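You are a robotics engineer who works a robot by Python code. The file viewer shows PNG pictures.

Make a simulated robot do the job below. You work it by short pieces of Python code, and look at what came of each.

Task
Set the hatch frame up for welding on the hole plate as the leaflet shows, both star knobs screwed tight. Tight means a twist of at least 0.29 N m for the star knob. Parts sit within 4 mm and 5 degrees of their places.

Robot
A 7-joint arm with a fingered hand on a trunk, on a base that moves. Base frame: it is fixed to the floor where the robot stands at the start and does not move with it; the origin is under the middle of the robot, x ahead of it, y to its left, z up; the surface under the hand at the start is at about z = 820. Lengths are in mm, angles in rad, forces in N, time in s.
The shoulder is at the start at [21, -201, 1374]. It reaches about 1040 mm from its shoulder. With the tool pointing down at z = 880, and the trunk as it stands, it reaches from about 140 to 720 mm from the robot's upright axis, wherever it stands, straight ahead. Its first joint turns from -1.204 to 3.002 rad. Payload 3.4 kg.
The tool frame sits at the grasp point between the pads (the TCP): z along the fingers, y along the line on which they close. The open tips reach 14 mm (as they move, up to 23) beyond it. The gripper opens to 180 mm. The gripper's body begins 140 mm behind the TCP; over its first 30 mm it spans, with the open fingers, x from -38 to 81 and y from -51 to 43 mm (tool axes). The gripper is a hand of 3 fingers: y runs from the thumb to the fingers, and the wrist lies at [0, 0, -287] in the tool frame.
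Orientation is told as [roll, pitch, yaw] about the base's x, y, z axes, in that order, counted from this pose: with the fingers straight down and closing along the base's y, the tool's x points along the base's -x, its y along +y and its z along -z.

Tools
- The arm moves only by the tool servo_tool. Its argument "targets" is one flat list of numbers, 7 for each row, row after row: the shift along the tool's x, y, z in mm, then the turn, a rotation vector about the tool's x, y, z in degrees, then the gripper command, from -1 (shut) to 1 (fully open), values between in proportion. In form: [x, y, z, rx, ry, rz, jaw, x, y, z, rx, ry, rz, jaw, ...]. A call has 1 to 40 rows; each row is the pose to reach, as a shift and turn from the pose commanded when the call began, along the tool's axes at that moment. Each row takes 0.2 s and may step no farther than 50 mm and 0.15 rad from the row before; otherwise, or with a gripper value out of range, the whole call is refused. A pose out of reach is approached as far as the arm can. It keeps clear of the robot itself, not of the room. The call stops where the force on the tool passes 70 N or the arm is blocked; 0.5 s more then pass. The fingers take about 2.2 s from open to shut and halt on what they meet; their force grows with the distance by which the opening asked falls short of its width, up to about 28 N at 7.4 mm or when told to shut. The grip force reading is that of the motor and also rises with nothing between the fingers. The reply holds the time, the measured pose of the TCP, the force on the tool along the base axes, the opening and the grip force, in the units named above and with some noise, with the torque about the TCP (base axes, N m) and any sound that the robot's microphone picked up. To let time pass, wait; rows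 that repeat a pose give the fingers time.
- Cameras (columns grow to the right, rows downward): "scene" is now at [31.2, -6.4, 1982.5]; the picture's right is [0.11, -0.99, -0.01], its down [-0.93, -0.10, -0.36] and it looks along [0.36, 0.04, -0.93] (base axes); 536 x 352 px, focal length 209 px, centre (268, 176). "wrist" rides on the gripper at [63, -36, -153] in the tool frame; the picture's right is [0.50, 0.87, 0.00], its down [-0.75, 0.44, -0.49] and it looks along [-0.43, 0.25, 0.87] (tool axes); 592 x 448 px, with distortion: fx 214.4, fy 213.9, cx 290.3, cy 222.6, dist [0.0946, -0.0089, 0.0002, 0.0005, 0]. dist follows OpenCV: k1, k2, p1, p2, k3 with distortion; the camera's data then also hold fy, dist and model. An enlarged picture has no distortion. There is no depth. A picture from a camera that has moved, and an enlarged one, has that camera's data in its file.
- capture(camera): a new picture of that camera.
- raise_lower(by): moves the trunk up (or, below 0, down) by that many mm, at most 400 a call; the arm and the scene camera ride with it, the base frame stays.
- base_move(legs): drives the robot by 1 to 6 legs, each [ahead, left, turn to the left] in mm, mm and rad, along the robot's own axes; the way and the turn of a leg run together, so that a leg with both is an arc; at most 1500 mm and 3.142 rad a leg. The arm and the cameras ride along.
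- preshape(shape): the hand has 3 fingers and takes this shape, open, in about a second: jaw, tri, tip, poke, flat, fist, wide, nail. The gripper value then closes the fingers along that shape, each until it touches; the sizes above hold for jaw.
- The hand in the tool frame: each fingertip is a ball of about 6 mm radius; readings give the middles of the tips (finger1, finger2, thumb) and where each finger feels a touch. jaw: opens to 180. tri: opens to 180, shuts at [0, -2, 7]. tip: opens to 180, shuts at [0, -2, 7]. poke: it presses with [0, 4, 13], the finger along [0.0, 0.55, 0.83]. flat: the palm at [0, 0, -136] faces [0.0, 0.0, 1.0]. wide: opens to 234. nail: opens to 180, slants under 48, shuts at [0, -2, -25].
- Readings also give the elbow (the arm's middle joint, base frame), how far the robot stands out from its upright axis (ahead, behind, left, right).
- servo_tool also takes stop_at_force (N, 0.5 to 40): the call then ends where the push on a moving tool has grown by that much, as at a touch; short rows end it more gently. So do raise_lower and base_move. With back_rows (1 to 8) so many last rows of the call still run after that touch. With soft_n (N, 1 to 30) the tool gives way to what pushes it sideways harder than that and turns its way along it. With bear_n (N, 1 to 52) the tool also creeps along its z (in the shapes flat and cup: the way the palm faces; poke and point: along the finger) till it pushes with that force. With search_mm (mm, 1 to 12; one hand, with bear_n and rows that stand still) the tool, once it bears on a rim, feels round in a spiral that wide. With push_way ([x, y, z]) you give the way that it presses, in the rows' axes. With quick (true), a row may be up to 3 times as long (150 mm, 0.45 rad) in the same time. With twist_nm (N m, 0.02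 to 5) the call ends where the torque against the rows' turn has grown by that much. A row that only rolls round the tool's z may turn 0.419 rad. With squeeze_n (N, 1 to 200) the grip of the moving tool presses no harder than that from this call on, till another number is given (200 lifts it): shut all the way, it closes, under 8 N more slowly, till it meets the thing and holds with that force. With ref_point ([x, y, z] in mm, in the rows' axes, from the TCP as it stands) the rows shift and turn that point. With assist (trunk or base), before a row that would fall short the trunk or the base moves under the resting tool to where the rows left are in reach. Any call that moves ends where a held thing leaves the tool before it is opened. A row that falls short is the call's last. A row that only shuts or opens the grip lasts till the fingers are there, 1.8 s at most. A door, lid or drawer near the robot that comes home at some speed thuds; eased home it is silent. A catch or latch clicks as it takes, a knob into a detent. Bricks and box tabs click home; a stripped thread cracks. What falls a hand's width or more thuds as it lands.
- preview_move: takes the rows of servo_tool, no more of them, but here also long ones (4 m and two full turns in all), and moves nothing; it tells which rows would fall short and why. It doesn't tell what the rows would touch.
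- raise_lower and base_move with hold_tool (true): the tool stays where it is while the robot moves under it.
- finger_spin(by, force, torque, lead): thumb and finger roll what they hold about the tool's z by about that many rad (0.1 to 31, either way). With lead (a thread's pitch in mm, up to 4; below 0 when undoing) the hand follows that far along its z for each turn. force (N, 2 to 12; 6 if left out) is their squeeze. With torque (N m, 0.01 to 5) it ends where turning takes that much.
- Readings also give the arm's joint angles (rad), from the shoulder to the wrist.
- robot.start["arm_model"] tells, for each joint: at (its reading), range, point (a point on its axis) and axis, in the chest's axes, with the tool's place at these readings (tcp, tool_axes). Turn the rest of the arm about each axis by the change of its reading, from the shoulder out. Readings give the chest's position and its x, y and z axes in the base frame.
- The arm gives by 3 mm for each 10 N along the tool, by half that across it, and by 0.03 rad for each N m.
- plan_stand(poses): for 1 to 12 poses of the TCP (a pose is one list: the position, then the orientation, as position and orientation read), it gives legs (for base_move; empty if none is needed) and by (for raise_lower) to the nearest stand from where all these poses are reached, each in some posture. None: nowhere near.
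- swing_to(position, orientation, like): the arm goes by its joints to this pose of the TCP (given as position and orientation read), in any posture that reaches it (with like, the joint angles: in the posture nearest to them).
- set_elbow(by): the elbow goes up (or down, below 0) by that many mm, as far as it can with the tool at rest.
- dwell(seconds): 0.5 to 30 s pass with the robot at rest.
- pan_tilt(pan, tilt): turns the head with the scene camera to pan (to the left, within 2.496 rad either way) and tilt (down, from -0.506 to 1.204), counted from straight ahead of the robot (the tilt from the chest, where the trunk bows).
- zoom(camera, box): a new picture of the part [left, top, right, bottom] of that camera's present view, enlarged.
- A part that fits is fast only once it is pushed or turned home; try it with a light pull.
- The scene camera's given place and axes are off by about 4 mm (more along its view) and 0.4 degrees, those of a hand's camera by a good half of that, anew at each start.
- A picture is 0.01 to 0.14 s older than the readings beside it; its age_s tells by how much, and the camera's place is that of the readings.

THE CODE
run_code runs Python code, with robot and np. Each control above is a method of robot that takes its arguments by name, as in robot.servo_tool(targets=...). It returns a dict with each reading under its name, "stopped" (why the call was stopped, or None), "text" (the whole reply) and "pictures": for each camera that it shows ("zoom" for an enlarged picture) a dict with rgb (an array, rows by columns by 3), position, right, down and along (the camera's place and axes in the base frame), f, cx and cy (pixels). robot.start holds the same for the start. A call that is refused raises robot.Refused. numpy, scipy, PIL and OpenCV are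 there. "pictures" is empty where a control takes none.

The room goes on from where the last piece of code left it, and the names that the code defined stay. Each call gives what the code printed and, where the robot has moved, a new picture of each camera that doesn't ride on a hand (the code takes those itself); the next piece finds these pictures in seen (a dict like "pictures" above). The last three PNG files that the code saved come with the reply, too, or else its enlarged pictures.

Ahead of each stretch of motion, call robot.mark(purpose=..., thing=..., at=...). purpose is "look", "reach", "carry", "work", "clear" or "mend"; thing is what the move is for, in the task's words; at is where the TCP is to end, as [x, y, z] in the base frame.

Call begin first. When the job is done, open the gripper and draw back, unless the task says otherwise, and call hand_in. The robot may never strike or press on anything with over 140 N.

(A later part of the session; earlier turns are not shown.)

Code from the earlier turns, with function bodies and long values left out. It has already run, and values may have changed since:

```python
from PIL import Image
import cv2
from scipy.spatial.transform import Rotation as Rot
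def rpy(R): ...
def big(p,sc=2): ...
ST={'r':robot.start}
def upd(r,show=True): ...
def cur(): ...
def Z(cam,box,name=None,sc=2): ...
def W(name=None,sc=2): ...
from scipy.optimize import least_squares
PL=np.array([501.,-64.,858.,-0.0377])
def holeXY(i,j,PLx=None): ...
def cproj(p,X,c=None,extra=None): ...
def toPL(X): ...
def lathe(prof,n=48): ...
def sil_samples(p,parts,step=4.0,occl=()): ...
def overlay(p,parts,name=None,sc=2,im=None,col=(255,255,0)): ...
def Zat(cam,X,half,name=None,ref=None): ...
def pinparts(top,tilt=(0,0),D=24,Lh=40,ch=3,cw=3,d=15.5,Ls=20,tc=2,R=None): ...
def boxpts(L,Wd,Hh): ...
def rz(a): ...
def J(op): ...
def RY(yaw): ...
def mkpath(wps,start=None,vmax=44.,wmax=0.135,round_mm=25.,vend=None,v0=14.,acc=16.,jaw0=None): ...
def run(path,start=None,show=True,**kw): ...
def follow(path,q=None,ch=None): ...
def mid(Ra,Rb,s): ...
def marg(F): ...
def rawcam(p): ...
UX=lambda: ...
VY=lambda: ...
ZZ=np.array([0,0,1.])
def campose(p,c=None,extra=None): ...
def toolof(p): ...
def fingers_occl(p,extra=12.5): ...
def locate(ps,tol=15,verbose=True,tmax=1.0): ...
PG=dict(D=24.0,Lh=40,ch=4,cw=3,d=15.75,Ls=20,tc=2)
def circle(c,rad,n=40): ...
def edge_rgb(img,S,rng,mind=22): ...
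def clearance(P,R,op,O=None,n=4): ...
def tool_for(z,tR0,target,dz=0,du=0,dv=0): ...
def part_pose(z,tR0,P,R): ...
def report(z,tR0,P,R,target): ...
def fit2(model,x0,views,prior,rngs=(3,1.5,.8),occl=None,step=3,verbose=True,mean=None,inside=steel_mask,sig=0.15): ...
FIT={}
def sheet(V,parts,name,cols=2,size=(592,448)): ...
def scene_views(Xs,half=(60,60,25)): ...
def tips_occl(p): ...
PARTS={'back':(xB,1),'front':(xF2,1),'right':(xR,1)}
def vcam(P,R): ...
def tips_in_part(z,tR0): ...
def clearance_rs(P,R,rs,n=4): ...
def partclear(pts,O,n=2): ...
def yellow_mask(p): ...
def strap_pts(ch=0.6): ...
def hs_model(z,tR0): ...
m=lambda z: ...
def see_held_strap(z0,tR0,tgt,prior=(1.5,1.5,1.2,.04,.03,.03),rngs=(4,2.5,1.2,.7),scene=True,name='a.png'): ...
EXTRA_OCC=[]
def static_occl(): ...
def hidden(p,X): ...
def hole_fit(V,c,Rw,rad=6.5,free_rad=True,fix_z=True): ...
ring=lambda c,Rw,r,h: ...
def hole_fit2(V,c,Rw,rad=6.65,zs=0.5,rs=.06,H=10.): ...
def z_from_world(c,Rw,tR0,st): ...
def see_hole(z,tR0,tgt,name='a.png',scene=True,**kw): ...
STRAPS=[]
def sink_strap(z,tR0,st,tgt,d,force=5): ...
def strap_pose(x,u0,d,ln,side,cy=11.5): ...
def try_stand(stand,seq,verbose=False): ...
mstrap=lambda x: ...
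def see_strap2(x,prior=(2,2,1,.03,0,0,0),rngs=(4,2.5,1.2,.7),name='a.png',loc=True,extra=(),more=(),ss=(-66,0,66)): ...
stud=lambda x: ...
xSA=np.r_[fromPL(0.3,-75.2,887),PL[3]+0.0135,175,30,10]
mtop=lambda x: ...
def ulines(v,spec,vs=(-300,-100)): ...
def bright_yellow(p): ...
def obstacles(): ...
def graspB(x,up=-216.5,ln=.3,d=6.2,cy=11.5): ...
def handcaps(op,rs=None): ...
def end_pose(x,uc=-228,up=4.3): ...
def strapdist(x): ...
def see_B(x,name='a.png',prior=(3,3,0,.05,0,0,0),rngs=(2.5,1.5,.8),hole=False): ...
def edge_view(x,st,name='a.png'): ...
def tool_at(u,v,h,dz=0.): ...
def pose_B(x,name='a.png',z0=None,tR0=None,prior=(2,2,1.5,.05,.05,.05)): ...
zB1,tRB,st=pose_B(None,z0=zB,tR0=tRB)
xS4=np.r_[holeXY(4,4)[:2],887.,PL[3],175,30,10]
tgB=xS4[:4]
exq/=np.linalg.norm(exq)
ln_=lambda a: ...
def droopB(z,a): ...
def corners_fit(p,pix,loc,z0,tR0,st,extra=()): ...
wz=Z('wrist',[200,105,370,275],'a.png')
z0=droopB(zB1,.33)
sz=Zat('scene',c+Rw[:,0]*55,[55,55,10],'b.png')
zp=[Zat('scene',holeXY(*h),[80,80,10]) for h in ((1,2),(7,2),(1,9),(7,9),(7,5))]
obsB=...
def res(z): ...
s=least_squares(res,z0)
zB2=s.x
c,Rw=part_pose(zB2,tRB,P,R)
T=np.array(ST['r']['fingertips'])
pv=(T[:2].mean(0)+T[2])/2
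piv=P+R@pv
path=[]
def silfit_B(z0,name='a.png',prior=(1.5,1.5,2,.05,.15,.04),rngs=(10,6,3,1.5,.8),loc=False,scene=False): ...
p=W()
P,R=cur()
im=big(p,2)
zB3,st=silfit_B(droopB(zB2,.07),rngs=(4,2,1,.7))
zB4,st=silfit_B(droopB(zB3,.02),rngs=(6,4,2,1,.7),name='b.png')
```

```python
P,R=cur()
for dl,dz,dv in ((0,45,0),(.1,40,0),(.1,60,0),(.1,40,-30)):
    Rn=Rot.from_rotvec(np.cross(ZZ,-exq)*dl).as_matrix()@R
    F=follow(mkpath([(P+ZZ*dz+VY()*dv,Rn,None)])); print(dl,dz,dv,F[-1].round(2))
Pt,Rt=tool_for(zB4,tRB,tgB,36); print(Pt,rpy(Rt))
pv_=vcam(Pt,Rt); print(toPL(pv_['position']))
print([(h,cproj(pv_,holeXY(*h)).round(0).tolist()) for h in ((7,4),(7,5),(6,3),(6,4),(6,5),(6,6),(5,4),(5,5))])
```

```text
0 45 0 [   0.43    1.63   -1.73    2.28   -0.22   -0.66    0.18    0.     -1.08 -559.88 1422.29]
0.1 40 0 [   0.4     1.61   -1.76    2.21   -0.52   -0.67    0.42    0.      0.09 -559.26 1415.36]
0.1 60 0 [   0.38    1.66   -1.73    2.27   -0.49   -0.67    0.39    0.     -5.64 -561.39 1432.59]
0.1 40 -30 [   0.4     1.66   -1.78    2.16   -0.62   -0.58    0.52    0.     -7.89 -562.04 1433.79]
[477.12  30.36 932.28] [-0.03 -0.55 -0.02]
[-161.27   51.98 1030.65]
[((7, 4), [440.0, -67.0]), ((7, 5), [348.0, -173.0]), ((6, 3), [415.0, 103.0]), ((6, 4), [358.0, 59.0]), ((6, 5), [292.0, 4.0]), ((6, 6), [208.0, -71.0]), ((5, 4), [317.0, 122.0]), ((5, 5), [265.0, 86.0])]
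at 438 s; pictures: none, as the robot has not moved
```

```python
P,R=cur()
path=mkpath([(P+ZZ*72+VY()*4,R,None)],vmax=10,v0=1,vend=1,acc=1.5); print(len(path),marg(follow(path)).round(2))
run(path,stop_at_force=12)
zB5,st=silfit_B(droopB(zB4,.03),rngs=(8,5,2,1,.7)); print(zB5.round(3))
```

```text
15 [1.35 0.88 0.75 0.16 2.56 1.33 2.74]
t 441.9 stop None pos [189.7, -287.1, 923.7] ori [0.001, -0.418, 0.292] F [0.7, 0.4, -2.8] M [0.03, 0.08, 0.05] open 32.5 gf 27.5
    fingertips: [[2.9, 8.6, 3.3], [-3.7, 7.9, 3.1], [-0.4, -28.1, 5.8]] | touch: [-, -, [0.4, -25.1, 6.1]] | joint angles: [0.525, 1.679, -1.78, 2.382, -0.154, -0.719, 0.101] | joints allow a turn about the tool's z of: [2.967, -3.142] | stops so far: 1
fit2 [-15.293, -10.179, 21.506, -0.029, 0.473, 0.009] sd [0.118, 0.073, 0.305, 0.007, 0.001, 0.003] n [142, 111, 156] med 0.03
centre [-277.3 -241.9  910.7] roll,pitch,heading [0.03 0.18 0.32] tips [[-25.2, 19.0, 4.3], [-19.9, 18.4, 8.2], [-21.2, -17.7, 5.1]] rear [-195.7 -214.4  895.1]
[-15.29 -10.18  21.51  -0.03   0.47   0.01]
at 442 s; pictures: scene, a.png
```

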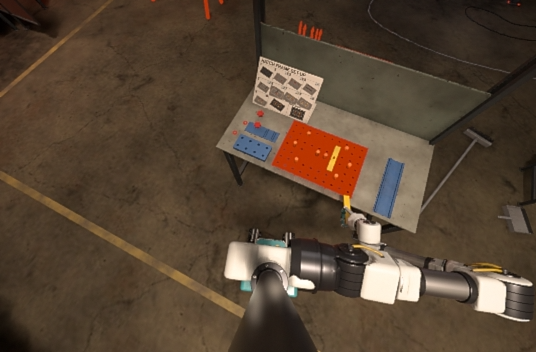

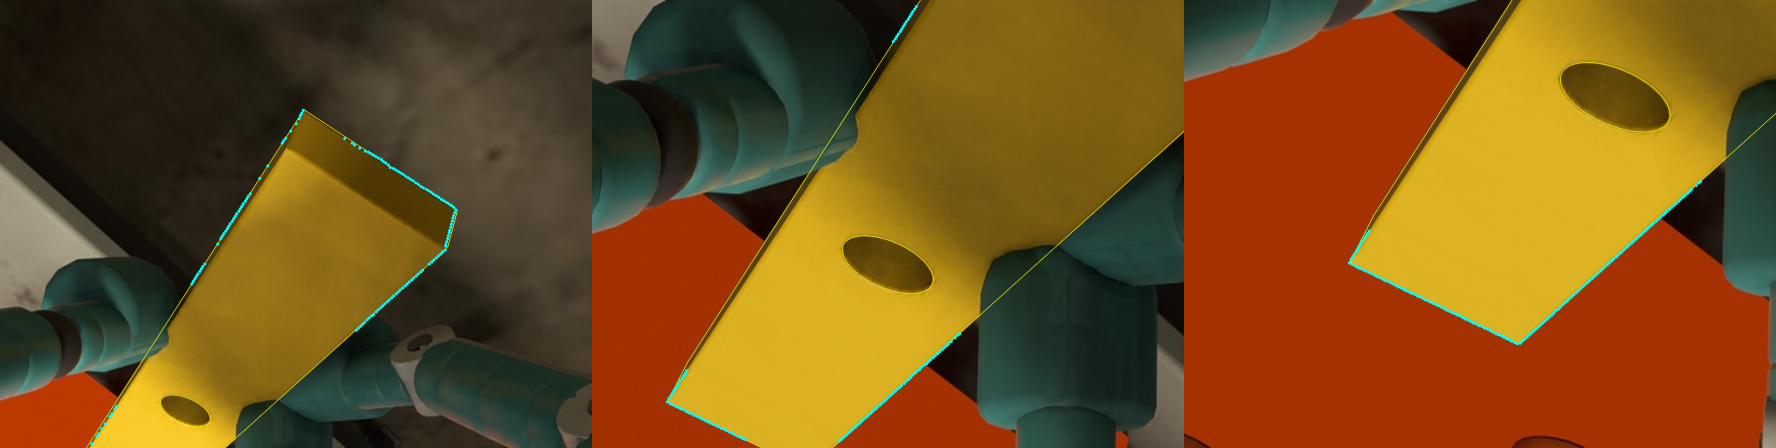

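```python
def toolB(z,dz,du=0,dv=0,pitch=0.,roll=0.):
    Rt=Rot.from_rotvec(z[3:6]).as_matrix()@tRB; R=rz(tgB[3])@Rot.from_euler('xyz',[roll,pitch,0]).as_matrix()@Rt.T
    return tgB[:3]+UX()*du+VY()*dv+ZZ*dz-R@z[:3],R
zg=droopB(zB5,.08); Pt,Rt=toolB(zg,52,pitch=.15); print(Pt,rpy(Rt))
P,R=cur()
path=mkpath([(np.array([280,-205,952.]),mid(R,Rt,.25),None),(np.array([400,-60,975.]),mid(R,Rt,.75),None),(Pt,Rt,None)],vmax=26,v0=2,vend=2,acc=3,round_mm=45)
F=follow(path); print(len(path),marg(F).round(2))
O=obstacles(); zw=droopB(zB5,.22)
cl=[partclear((boxpts(175,30,10)@(Rot.from_rotvec(zw[3:6]).as_matrix()@tRB).T+zw[:3])@p_[1].T+p_[0],O,1)[0] for p_ in path]; print(min(cl),cl[-1],min(min(clearance(p_[0],p_[1],25,O,n=1).values()) for p_ in path))
assert len(path)<=39 and marg(F).min()>0.12 and min(cl)[0]>8
run(path+[path[-1]],stop_at_force=None) if False else run(path+[path[-1]])
p=W(); P,R=cur(); im=big(p,2)
for a,col in ((0,(255,255,255)),(.1,(0,255,255)),(.2,(255,0,255))): overlay(p,[hs_model(droopB(zB5,a),tRB)@R.T+P],im=im,col=col)
Image.fromarray(im).save('b.png'); s=Zat('scene',tgB[:3]+[10,0,50],[90,90,10],'c.png')
```

```text
[478.34  29.96 951.33] [-0.03 -0.53 -0.01]
27 [1.59 0.89 0.82 0.11 2.39 0.56 2.9 ]
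(2.1, 'pin68') (19.9, 'stud4') 29.2
Traceback (most recent call last):
  File "code240", line 10, in <module>
    assert len(path)<=39 and marg(F).min()>0.12 and min(cl)[0]>8
           ^^^^^^^^^^^^^^^^^^^^^^^^^^^^^^^^^^^^^^^^^^^^^^^^^^^^^
AssertionError
at 442 s; pictures: none, as the robot has not moved
```

```python
path=mkpath([(np.array([275,-268,965.]),mid(R,Rt,.2),None),(np.array([400,-80,980.]),mid(R,Rt,.75),None),(Pt,Rt,None)],vmax=26,v0=2,vend=2,acc=3,round_mm=45)
F=follow(path); print(len(path),marg(F).round(2))
cl=[partclear((boxpts(175,30,10)@(Rot.from_rotvec(zw[3:6]).as_matrix()@tRB).T+zw[:3])@p_[1].T+p_[0],O,1)[0] for p_ in path]; print(min(cl),cl[-1],min(min(clearance(p_[0],p_[1],25,O,n=1).values()) for p_ in path))
assert len(path)<=39 and marg(F).min()>0.12 and min(cl)[0]>8
run(path+[path[-1]])
p=W(); P,R=cur(); im=big(p,2)
for a,col in ((0,(255,255,255)),(.1,(0,255,255)),(.2,(255,0,255))): overlay(p,[hs_model(droopB(zB5,a),tRB)@R.T+P],im=im,col=col)
Image.fromarray(im).save('b.png'); s=Zat('scene',tgB[:3]+[10,0,50],[90,90,10],'c.png')
```

```text
28 [1.59 0.88 0.82 0.13 2.39 0.56 2.87]
(17.5, 'plate') (19.9, 'stud4') 29.2
t 447.9 stop None pos [478.7, 29.7, 952.1] ori [-0.034, -0.527, -0.004] F [0.0, -0.2, -4.5] M [0.03, 0.15, 0.0] open 32.4 gf 27.6
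    fingertips: [[2.9, 8.6, 3.3], [-2.8, 9.4, 4.0], [-0.4, -28.1, 5.8]] | touch: [-, -, [-0.2, -24.9, 7.0]] | joint angles: [0.983, 0.62, -1.501, 1.756, 0.51, -1.407, 0.005] | joints allow a turn about the tool's z of: [4.189, -3.491] | stops so far: 1
at 448 s; pictures: scene, b.png, c.png
```

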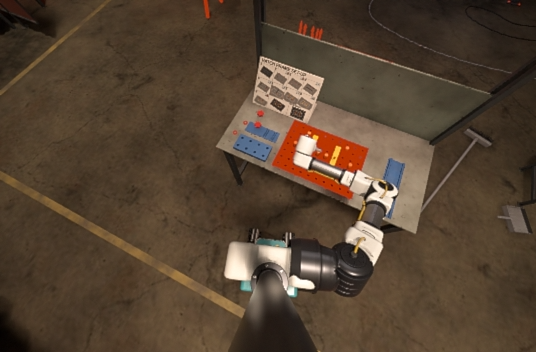

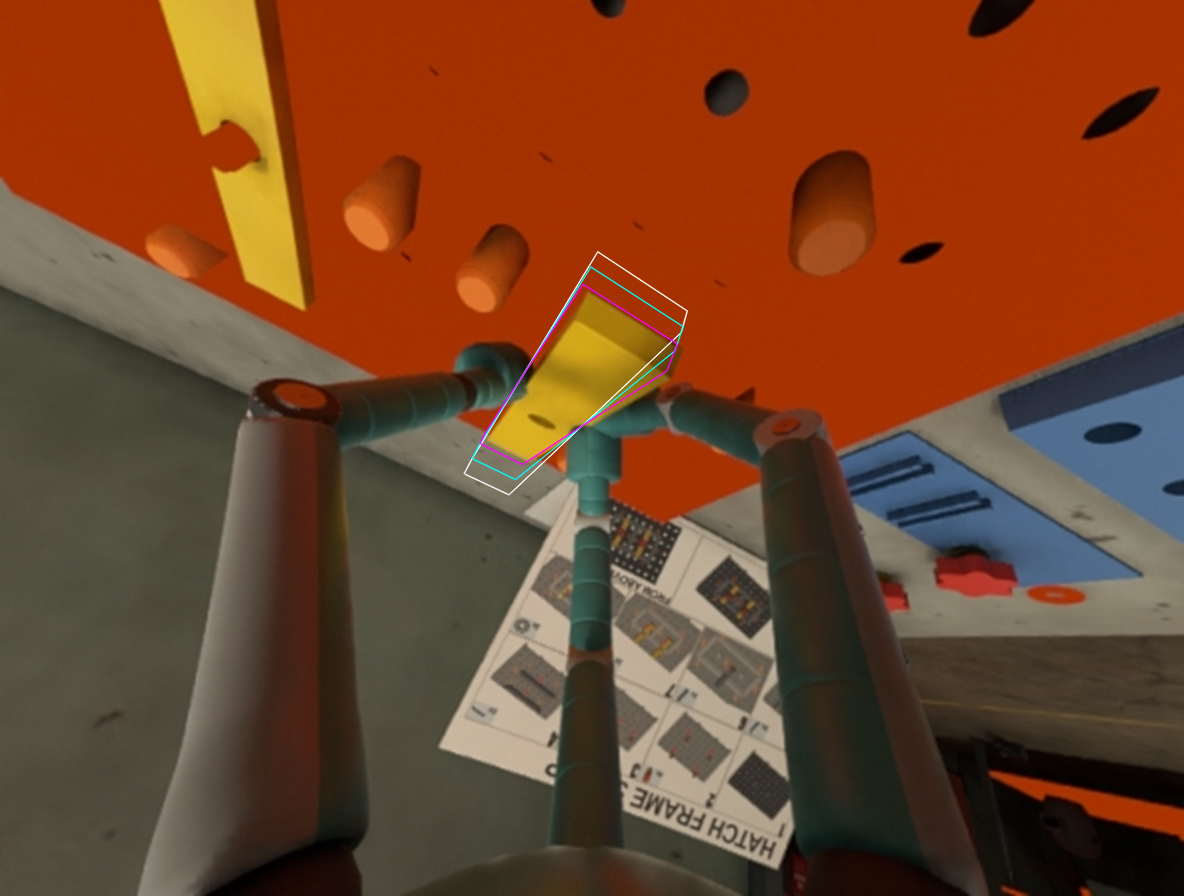

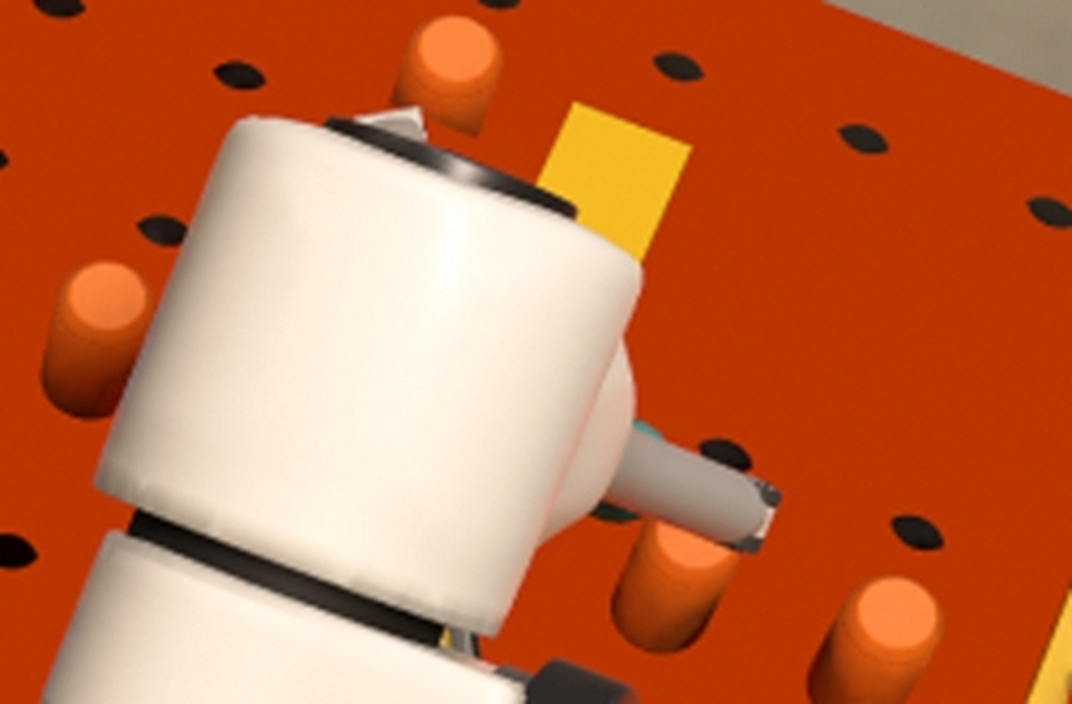

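```python
def pin_mask(p):
    im=cv2.GaussianBlur(p['rgb'].astype(np.float32),(0,0),1.0); r=im[...,0]+1
    return (im[...,2]/r>0.09)&(im[...,1]/r<0.6)&(im[...,1]/r>0.3)&(r>70)
Vp=[Zat('wrist',np.r_[holeXY(*h)[:2],888],[22,22,20]) for h in ((4,5),(4,6),(6,3))]
Vh=[Z('wrist',[280,0,400,80])]
ims=[overlay(v,[pinparts(np.r_[holeXY(*h)[:2],902],**PG)[0]]) for v,h in zip(Vp,((4,5),(4,6),(6,3)))]+[overlay(Vh[0],[circle(np.r_[holeXY(*h)[:2],862],8.05) for h in ((6,4),(6,5))])]
Image.fromarray(np.vstack([np.hstack([cv2.resize(i,(592,448)) for i in ims[:2]]),np.hstack([cv2.resize(i,(592,448)) for i in ims[2:]])])).save('a.png')
```

```text
at 448 s; pictures: a.png
```

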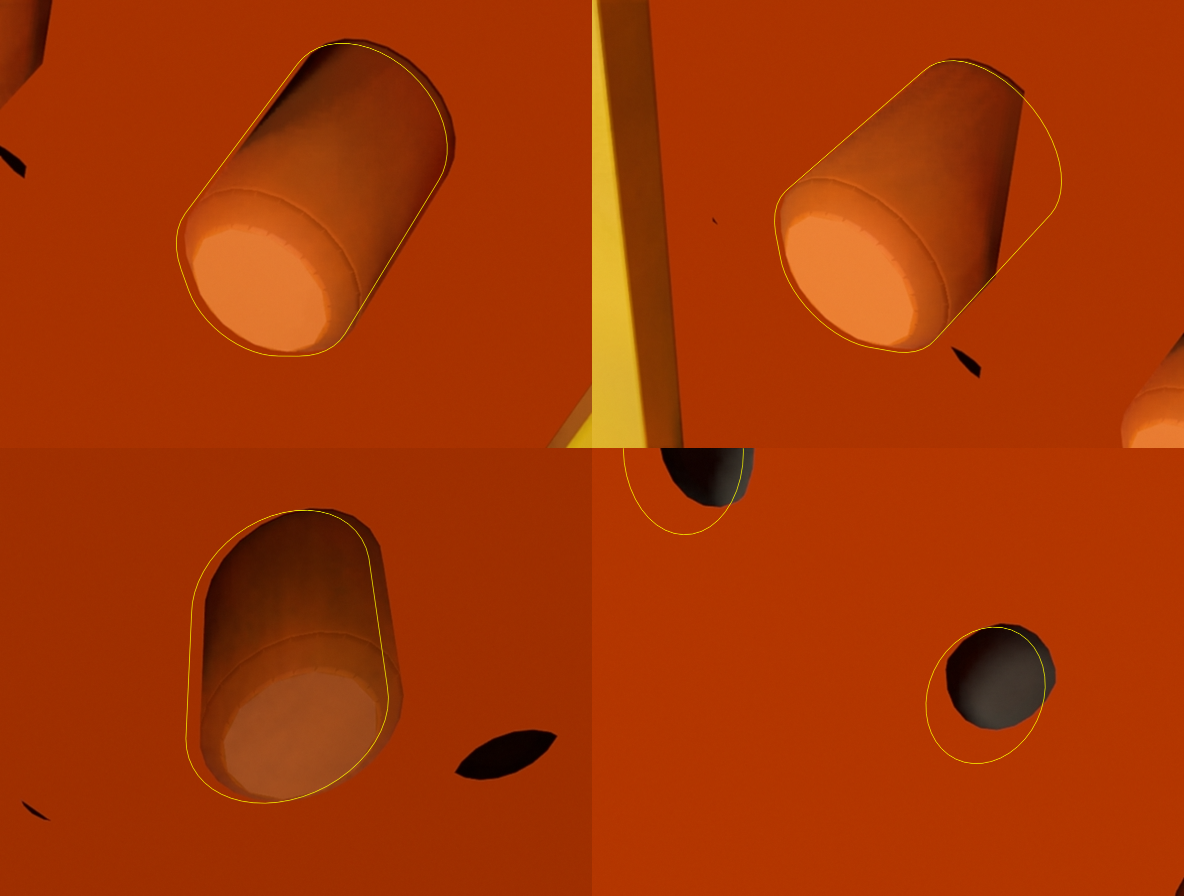

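```python
def loc_pins(hs=((4,5),(4,6),(6,3)),others=(),name=None):
    Vp=[]; 
    for h in hs:
        try: Vp.append((Zat('wrist',np.r_[holeXY(*h)[:2],888],[22,22,20]),pinparts(np.r_[holeXY(*h)[:2],902],**PG)[0],h))
        except Exception: pass
    e=np.zeros(6); fo=fingers_occl(Vp[0][0])
    for rg in (2.5,1.2,.6):
        obs=[]
        for p,X,h in Vp:
            p['ex']=e; S=sil_samples(p,[X],4,fo+EXTRA_OCC[len(STRAPS):])
            if not len(S): continue
            Xs=X[S[:,1].astype(int)]*(1-S[:,3:4])+X[S[:,2].astype(int)]*S[:,3:4]; ppm=p['f']/np.median((Xs-p['position'])@p['along'])
            off,ok=edge_rgb(p['rgb'].astype(float),S,max(2.5,round(rg*ppm)),10)
            o=campose(p)[0]; O=obstacles()
            for k in PARTS:
                ok&=np.min([O[k](Xs+(o-Xs)*t) for t in np.linspace(.02,.3,12)],0)>0.5
            obs.append((p,Xs[ok],(S[:,6:8]+S[:,4:6]*off[:,None])[ok],S[ok,4:6],ppm))
        def res(y,raw=False):
            r=[((cproj(p,Xs,None,y[:6])-T)*n).sum(1)/ppm-y[6] for p,Xs,T,n,ppm in obs]
            if raw: return np.concatenate(r)
            return np.concatenate([q/.12/np.sqrt(1+len(q)/8) for q in r]+[y[:6]/np.array([1.5,1.5,1.5,.002,.002,.002]),[y[6]/.15]])
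        s=least_squares(res,np.r_[e,0],loss='soft_l1',f_scale=.5,x_scale='jac'); e=s.x[:6]
    for p in [v[0] for v in Vp]+list(others): p['ex']=e
    print('located by pins: shift',(rawcam(Vp[0][0])[1]@e[:3]).round(2),'turn',(e[3:]*1000).round(1),'n',[len(o[1]) for o in obs],'med',np.median(np.abs(res(s.x,True))).round(2),'bias',s.x[6].round(2))
    if name:
        FIT['obs']=[(p,None,T,ppm) for p,Xs,T,n,ppm in obs]; sheet([v[0] for v in Vp],[v[1] for v in Vp],name,cols=3)
    return toolof(Vp[0][0]),e
def see_Bst(z0,name='a.png',prior=(1.,1.,1.5,.04,.12,.03),rngs=(6,3,1.5,.8),pins=((4,5),(4,6),(6,3)),scene=True):
    P,R=cur(); EXTRA_OCC[:]=STRAPS+[hs_model(z0,tRB)@R.T+P]; c,Rw=part_pose(z0,tRB,P,R)
    V=[Zat('wrist',c+Rw@[s,0,8],[h,h,12]) for s,h in ((-70,32),(0,28),(70,34))]
    st,e=loc_pins(pins,others=V); P,R=st
    oc={'wrist':tips_occl(V[0])}
    if scene:
        V+=scene_views([c+Rw@[75,0,10]],half=(32,32,10)); oc['scene']=[lathe([(52,-140),(52,-330)])@R.T+P]+fingers_occl(V[0])
    m=lambda z:[hs_model(z,tRB)@R.T+P]
    z=fit2(m,z0,V,prior,rngs,occl=oc,inside=yellow_mask); c,Rw=part_pose(z,tRB,P,R)
    sheet(V,m(z)+[circle([0,0,9.7],6.7)@Rw.T+c],name,cols=2); report(z,tRB,P,R,tgB); print('tips',tips_in_part(z,tRB),'rear',toPL(c+Rw[:,0]*87.5).round(1))
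    return z,st
st,e=loc_pins(name='b.png')
zB6,st=see_Bst(droopB(zB5,.23))
```

```text
located by pins: shift [ 0.94 -1.13 -0.67] turn [-2.7 -0.5 -0.5] n [223, 158, 204] med 0.07 bias 0.13
located by pins: shift [ 0.94 -1.15 -0.67] turn [-2.8 -0.4 -0.5] n [221, 158, 204] med 0.07 bias 0.13
fit2 [-11.346, -9.713, 25.626, -0.033, 0.696, 0.003] sd [0.058, 0.059, 0.158, 0.004, 0.001, 0.002] n [188, 124, 150, 43] med 0.04
part - place: u,v,z [ 0.08  1.38 48.76] roll,pitch,yaw [0.0021, 0.2934, 0.0133]
tips [[-25.8, 18.8, 4.3], [-21.4, 19.6, 8.0], [-22.2, -17.9, 6.0]] rear [ 83.8  77.6 910.5]
at 448 s; pictures: b.png, a.png
```

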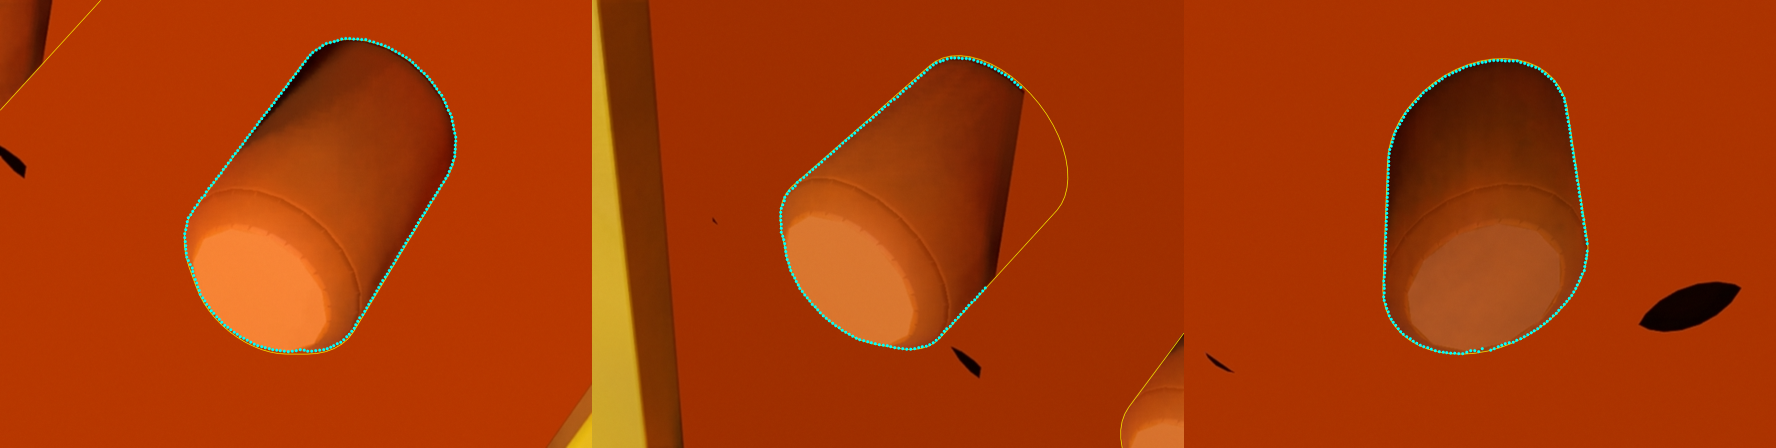

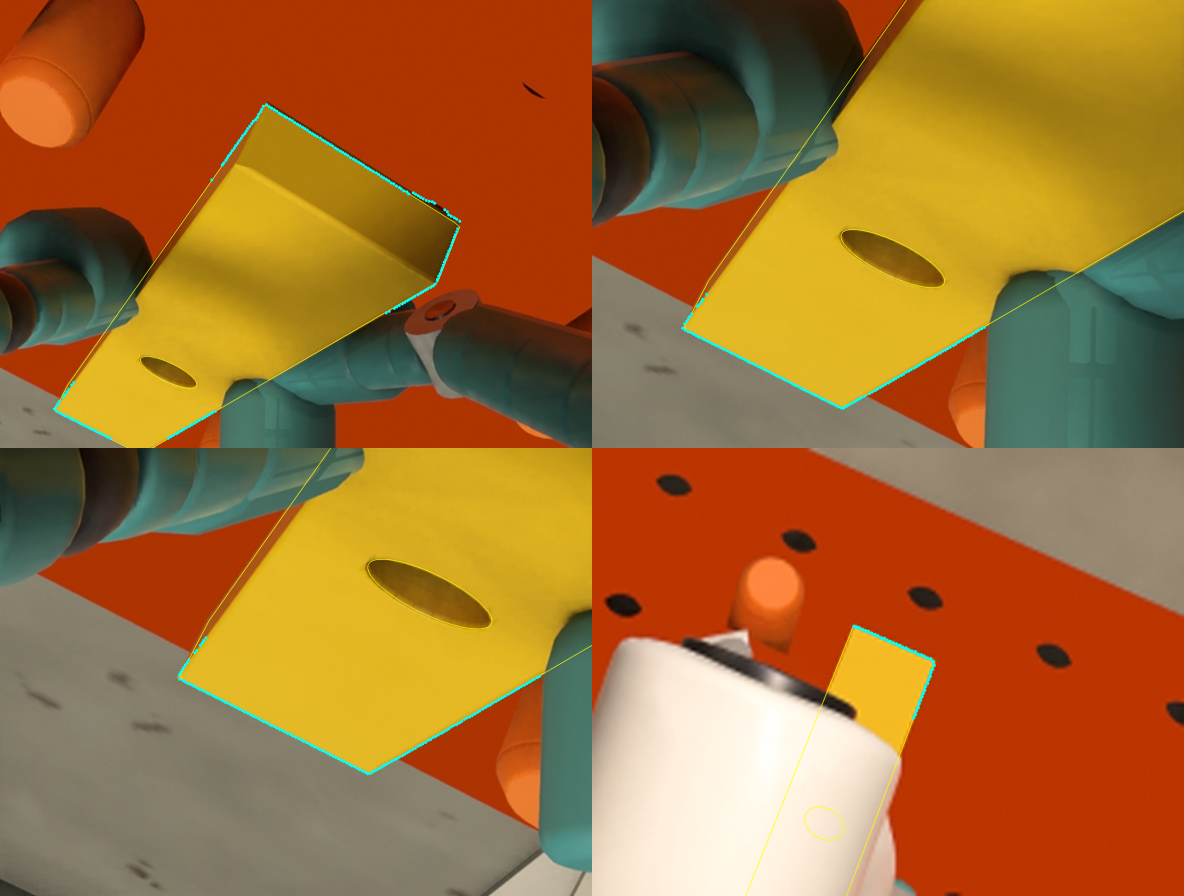

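```python
def pinch_pts(z):
    T=np.array(ST['r']['fingertips']); pv=(T[0]+T[2])/2; Rt=Rot.from_rotvec(z[3:6]).as_matrix()@tRB
    return pv,Rt.T@(pv-z[:3])
def tool_pinch(z,R,dz,du,dv,pitch):
    pv,ps=pinch_pts(z); Rw=rz(tgB[3])@Rot.from_rotvec([0,pitch,0]).as_matrix()
    return tgB[:3]+UX()*du+VY()*dv+ZZ*dz+Rw@ps-R@pv
P,R=st; d,e=report(zB6,tRB,P,R,tgB)
Rl=lambda R,a,yw=0:rz(yw)@Rot.from_rotvec(-VY()*a).as_matrix()@R
R1=Rl(R,.07,-e[2]*.8); P1=tool_pinch(zB6,R1,29.5,-0.3,0.2,.255)
path=mkpath([(P1,R1,None)],start=st,vmax=5,v0=1.2,vend=1,acc=1.2,wmax=.03); print(len(path))
run(path+[path[-1]],start=st)
zB7,st=see_Bst(droopB(zB6,.03))
```

```text
part - place: u,v,z [ 0.08  1.38 48.76] roll,pitch,yaw [0.0021, 0.2934, 0.0133]
8
t 449.9 stop None pos [477.3, 31.0, 931.6] ori [-0.037, -0.595, -0.016] F [-0.1, 0.6, -3.9] M [0.06, 0.07, 0.01] open 32.4 gf 27.8
    fingertips: [[2.9, 8.6, 3.3], [-2.8, 9.4, 4.0], [-0.4, -28.1, 5.8]] | touch: [-, -, [0.4, -24.5, 6.1]] | joint angles: [0.934, 0.606, -1.534, 1.73, 0.38, -1.382, 0.072] | joints allow a turn about the tool's z of: [4.189, -3.665] | stops so far: 1
located by pins: shift [ 0.4   0.1  -0.15] turn [-0.8 -0.4 -0.2] n [231, 157, 217] med 0.06 bias 0.12
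fit2 [-11.09, -9.671, 25.964, -0.036, 0.712, 0.005] sd [0.07, 0.061, 0.174, 0.005, 0.001, 0.002] n [193, 114, 108, 94] med 0.05
part - place: u,v,z [ 0.16  0.1  29.34] roll,pitch,yaw [0.0043, 0.2373, -0.0016]
tips [[-25.9, 18.8, 4.3], [-21.6, 19.6, 8.0], [-22.4, -17.9, 6.2]] rear [ 85.2  75.  895.8]
at 450 s; pictures: scene, a.png
```

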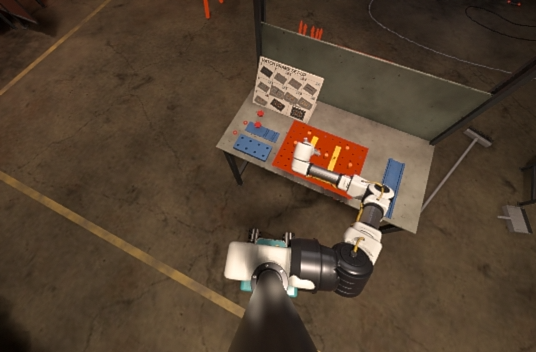

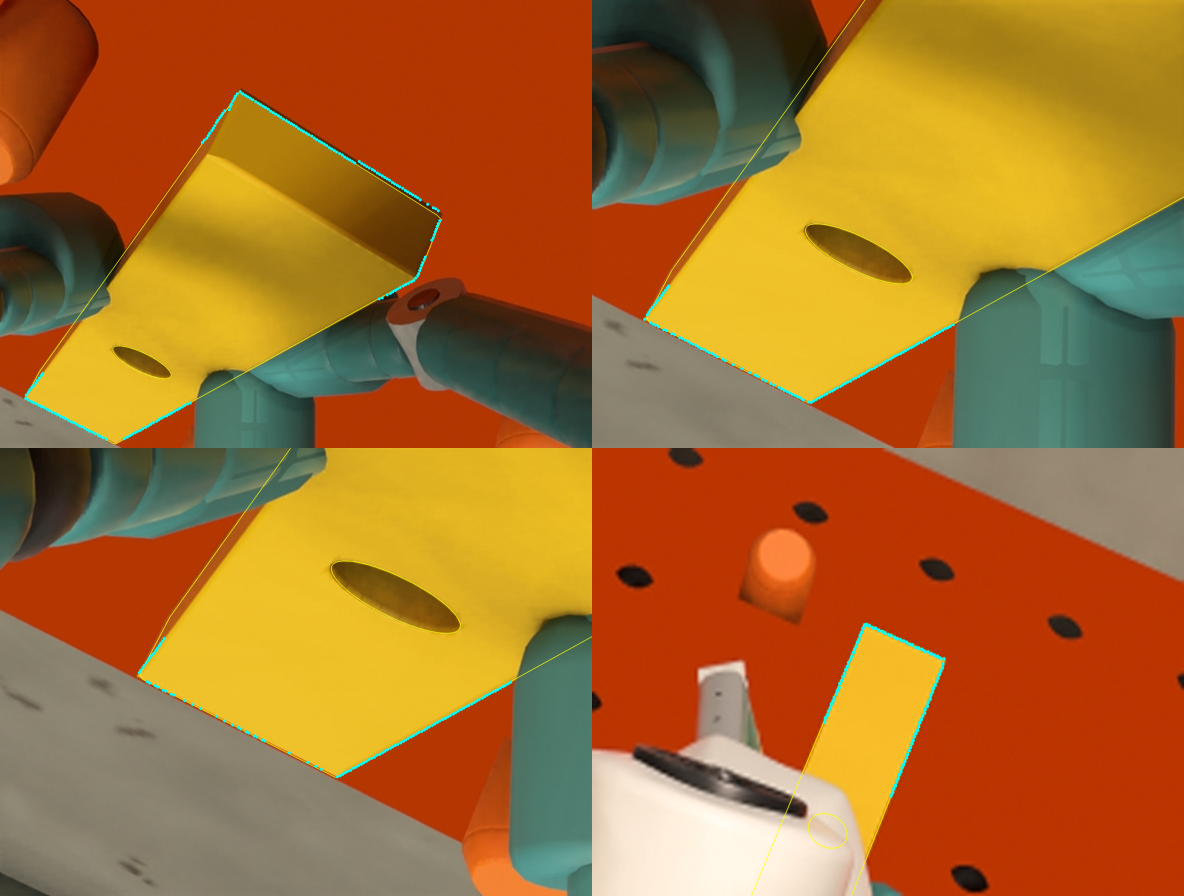

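```python
P,R=st; d,e=report(zB7,tRB,P,R,tgB)
steps=[(28.3,-.1,.232,.006),(26.8,-.3,.222,.018),(25,-.4,.208,.034),(23,-.5,.19,.054),(21,-.6,.17,.076),(19,-.6,.148,.098),(17,-.6,.13,.116),(14.5,-.6,.12,.125),(12,-.5,.115,.125),(11,-.5,.115,.125)]
path=[(tool_pinch(zB7,Rl(R,a),dz,du,0,pt),Rl(R,a),-1) for dz,du,pt,a in steps]
print(clearance_rs(path[-1][0],path[-1][1],(9,9,28),4),marg(follow(path)).round(2))
run(path+[path[-1]],start=st,stop_at_force=9)
zB8,st=see_Bst(zB7,rngs=(8,5,3,1.5,.8))
```

```text
part - place: u,v,z [ 0.16  0.1  29.34] roll,pitch,yaw [0.0043, 0.2373, -0.0016]
{'stud4': 9.0, 'pin63': 11.4, 'front': 15.2, 'pin45': 20.5} [1.96 1.   1.03 0.79 2.49 0.64 2.87]
t 452.3 stop None pos [475.5, 30.5, 912.3] ori [-0.042, -0.718, -0.018] F [-0.3, 0.4, -3.0] M [0.04, 0.08, 0.02] open 32.4 gf 27.8
    fingertips: [[2.9, 8.6, 3.3], [-2.8, 9.4, 4.0], [-0.4, -28.1, 5.8]] | touch: [-, -, [0.2, -25.6, 5.8]] | joint angles: [0.88, 0.588, -1.6, 1.689, 0.183, -1.354, 0.185] | joints allow a turn about the tool's z of: [4.014, -3.84] | stops so far: 1
located by pins: shift [ 1.24 -0.64 -0.95] turn [-2.4 -0.6 -0.9] n [215, 154, 248] med 0.07 bias 0.11
fit2 [-10.471, -9.578, 25.863, -0.035, 0.722, 0.006] sd [0.078, 0.066, 0.176, 0.005, 0.001, 0.002] n [113, 133, 165, 145] med 0.05
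part - place: u,v,z [-0.87 -0.27 11.19] roll,pitch,yaw [0.0018, 0.1254, -0.0084]
tips [[-25.5, 18.6, 4.4], [-21.2, 19.5, 8.2], [-21.9, -18.1, 6.3]] rear [ 85.9  74.  887.2]
at 452 s; pictures: scene, a.png
```

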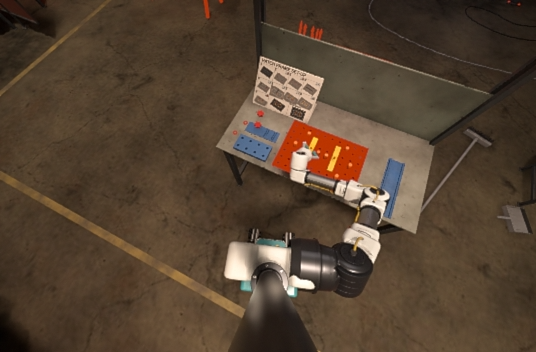

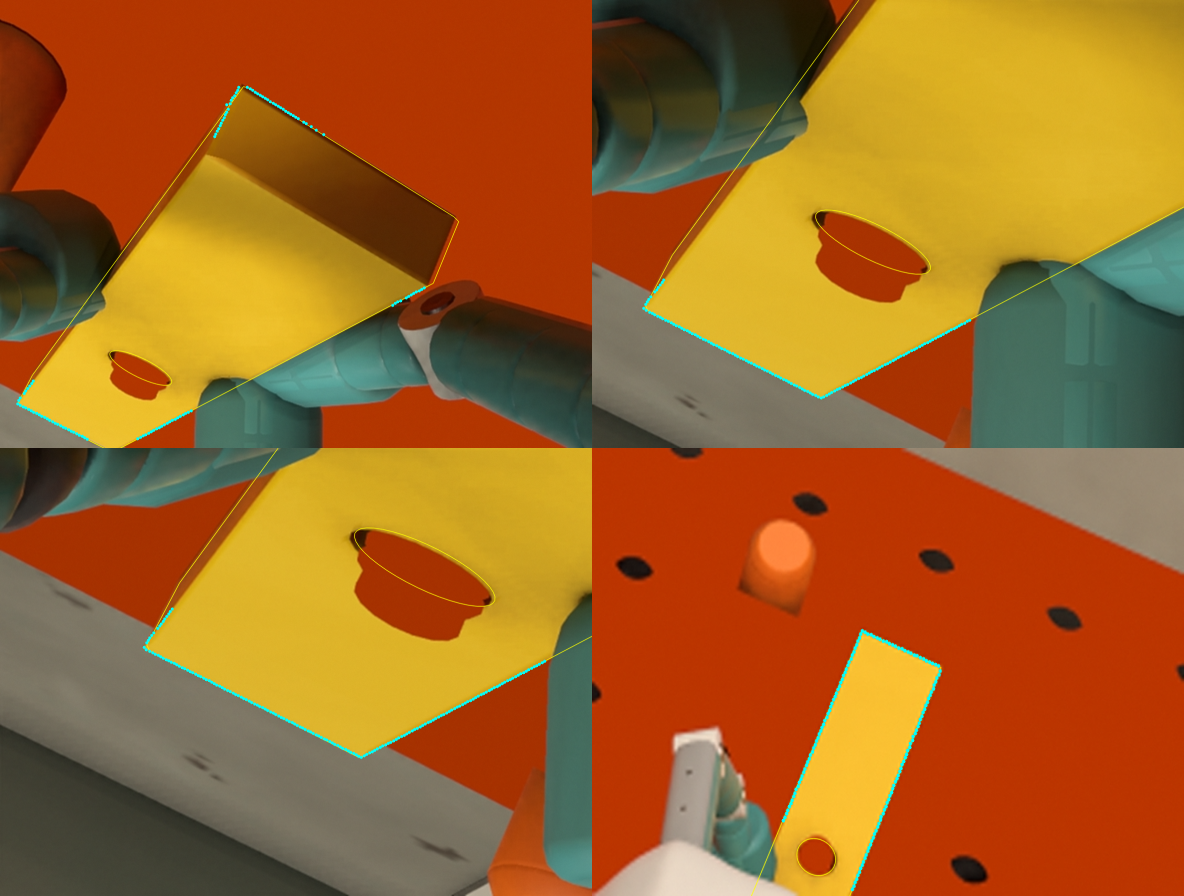

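```python
P,R=st; d,e=report(zB8,tRB,P,R,tgB)
Rv=RY(PL[3]+.0); Rv=Rot.from_rotvec(-VY()*.06).as_matrix()@Rv
steps=[(9.8,.03),(7.8,.10),(5.5,.2),(3.6,.32),(2.2,.45),(1.3,.58),(.7,.71),(.3,.83),(0,.93),(-.3,1),(-.3,1)]
path=[(tool_pinch(zB8,mid(R,Rv,s),dz,-.5*(1-s),0,max(dz,0)/88),mid(R,Rv,s),-1) for dz,s in steps]
print([min(clearance_rs(p_[0],p_[1],(9,9,28),1).items()) for p_ in path[::2]],marg(follow(path)).round(2))
run(path,start=st,stop_at_force=14)
STRAPS[:]=mstrap(xSA)+mstrap(xS4); EXTRA_OCC[:]=STRAPS
V,xq=see_strap2(xS4); p=W('b.png')
```

```text
part - place: u,v,z [-0.87 -0.27 11.19] roll,pitch,yaw [0.0018, 0.1254, -0.0084]
[('stud4', 8.5), ('stud4', 8.4), ('stud4', 8.3), ('stud4', 8.2), ('stud4', 7.9), ('stud4', 7.7)] [1.92 0.9  0.99 0.83 1.77 0.65 2.6 ]
t 454.8 stop None pos [479.3, 29.3, 897.5] ori [0.0, -0.065, -0.035] F [-1.1, -0.5, 0.4] M [-0.11, -0.11, 0.01] open 32.5 gf 27.9
    fingertips: [[2.9, 8.6, 3.3], [-2.4, 8.6, 2.0], [-0.4, -28.1, 5.8]] | touch: [-, -, [0.0, -24.8, 6.3]] | joint angles: [1.049, 0.49, -1.396, 1.344, 1.075, -1.368, -0.372] | joints allow a turn about the tool's z of: [4.363, -2.618] | stops so far: 1
located by 4 holes: shift [ 1.24 -0.6   0.83] turn [ 0.3 -0.8 -0.6] mrad; rms 0.12
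fit2 [502.496, 18.801, 887.229, -0.038, 175.0, 30.0, 10.0] sd [0.087, 0.049, 0.15, 0.001, 0.0, 0.0, 0.0] n [179, 187, 293] med 0.15
on plate [  1.11  75.06 887.23] yaw -0.0079 tips [[-26.7, 18.5, 7.8], [-21.5, 18.5, 9.4], [-23.1, -18.2, 5.5]]
at 455 s; pictures: scene, a.png, b.png
```

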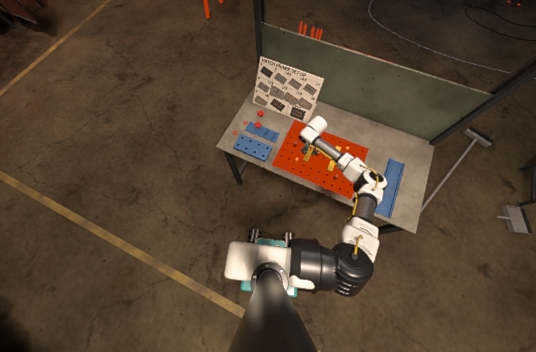

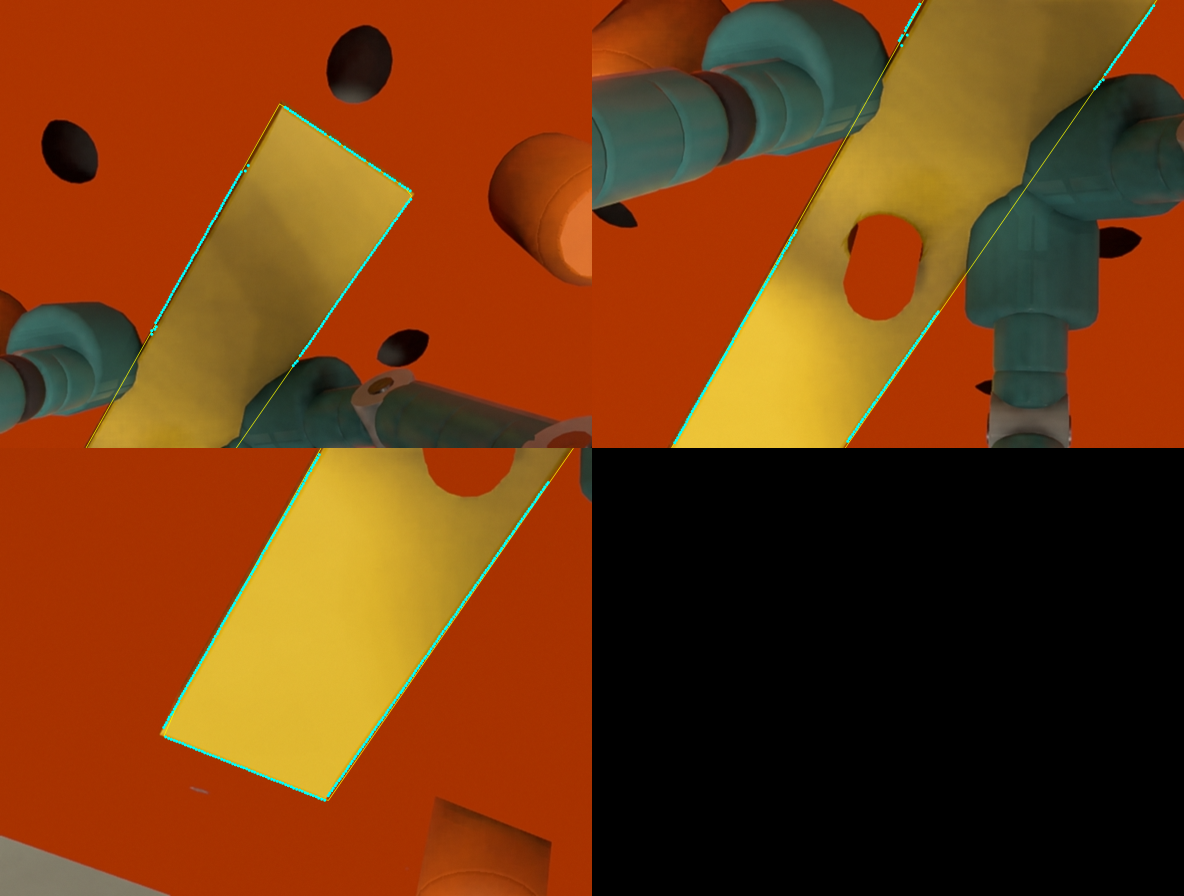

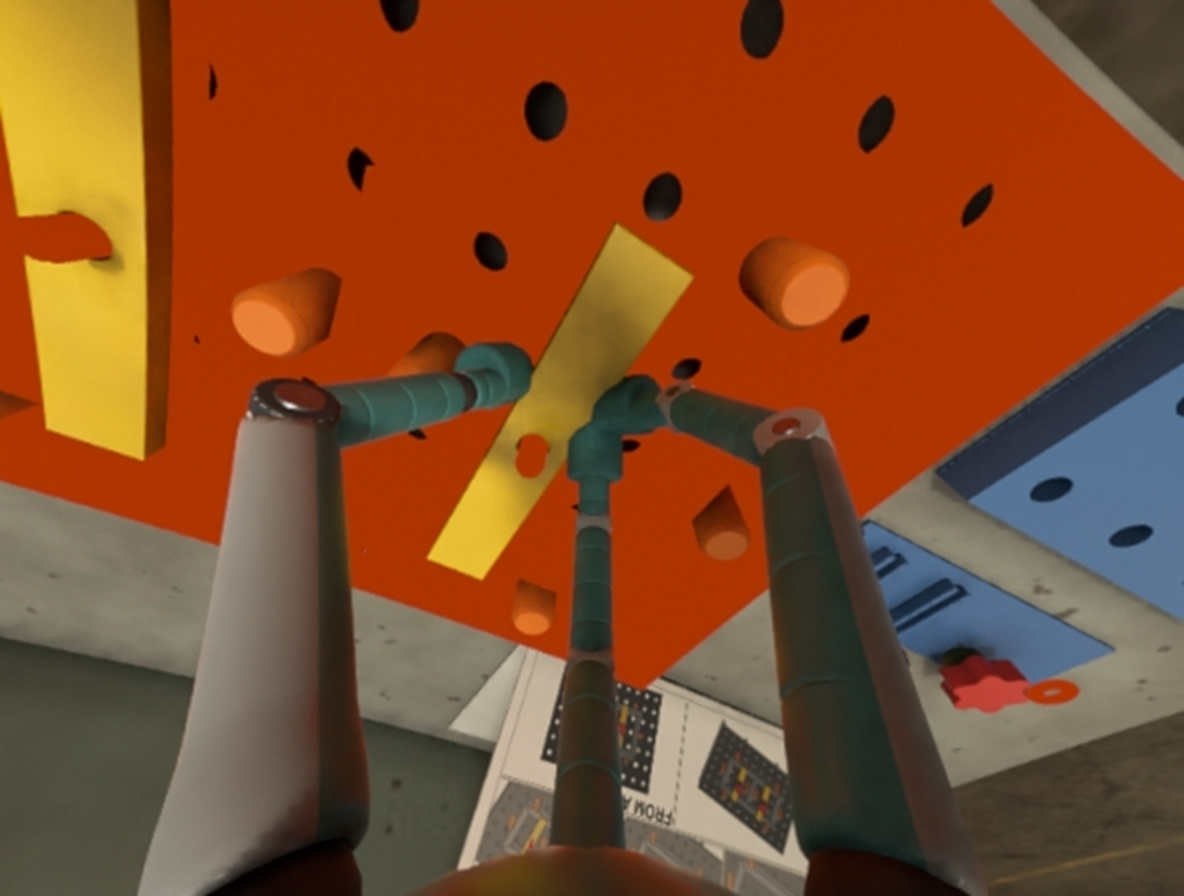

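```python
P,R=cur(); ty=R[:,1]
stand=(10,260,0.3); x0,y0,h0=ST['r']['robot x, y, heading']; D=np.array([stand[0]-x0,stand[1]-y0,0])
Ppre=np.array([535,495,940.])-D; print(Ppre)
robot.mark(purpose='clear',thing='second strap',at=[float(v) for v in P+[0,10,60]])
P1=P-ty*1.5+UX()*1.0
print(clearance(P1,R,54,n=3),clearance(P1,R,64,n=3))
run([(P1,R,J(54)),(P1,R,J(54))])
V,xq=see_strap2(xS4)
```

```text
[333.8 229.8 940. ]
{'front': 5.6, 'pin45': 8.2, 'stud4': 13.8} {'front': 2.0, 'pin45': 6.0, 'pin63': 15.1}
t 455.8 stop None pos [480.2, 29.1, 894.7] ori [0.001, -0.063, -0.033] F [-0.2, 0.0, 0.7] M [0.01, 0.01, -0.01] open 55.8 gf 0.0
    fingertips: [[19.4, 14.3, 6.1], [-19.2, 15.3, 5.1], [0.4, -39.4, 6.0]] | joint angles: [1.047, 0.489, -1.396, 1.333, 1.077, -1.363, -0.38] | joints allow a turn about the tool's z of: [4.363, -2.618] | stops so far: 1
located by 5 holes: shift [0.08 0.46 0.51] turn [ 0.6  0.4 -1.4] mrad; rms 0.12
fit2 [502.575, 19.554, 883.955, -0.043, 175.0, 30.0, 10.0] sd [0.088, 0.054, 0.266, 0.001, 0.0, 0.0, 0.0] n [246, 268, 229] med 0.02
on plate [  1.16  75.81 883.96] yaw -0.0125 tips [[-41.9, 22.7, 4.5], [-3.4, 24.1, 7.9], [-22.4, -30.8, 5.6]]
at 456 s; pictures: scene, a.png
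```

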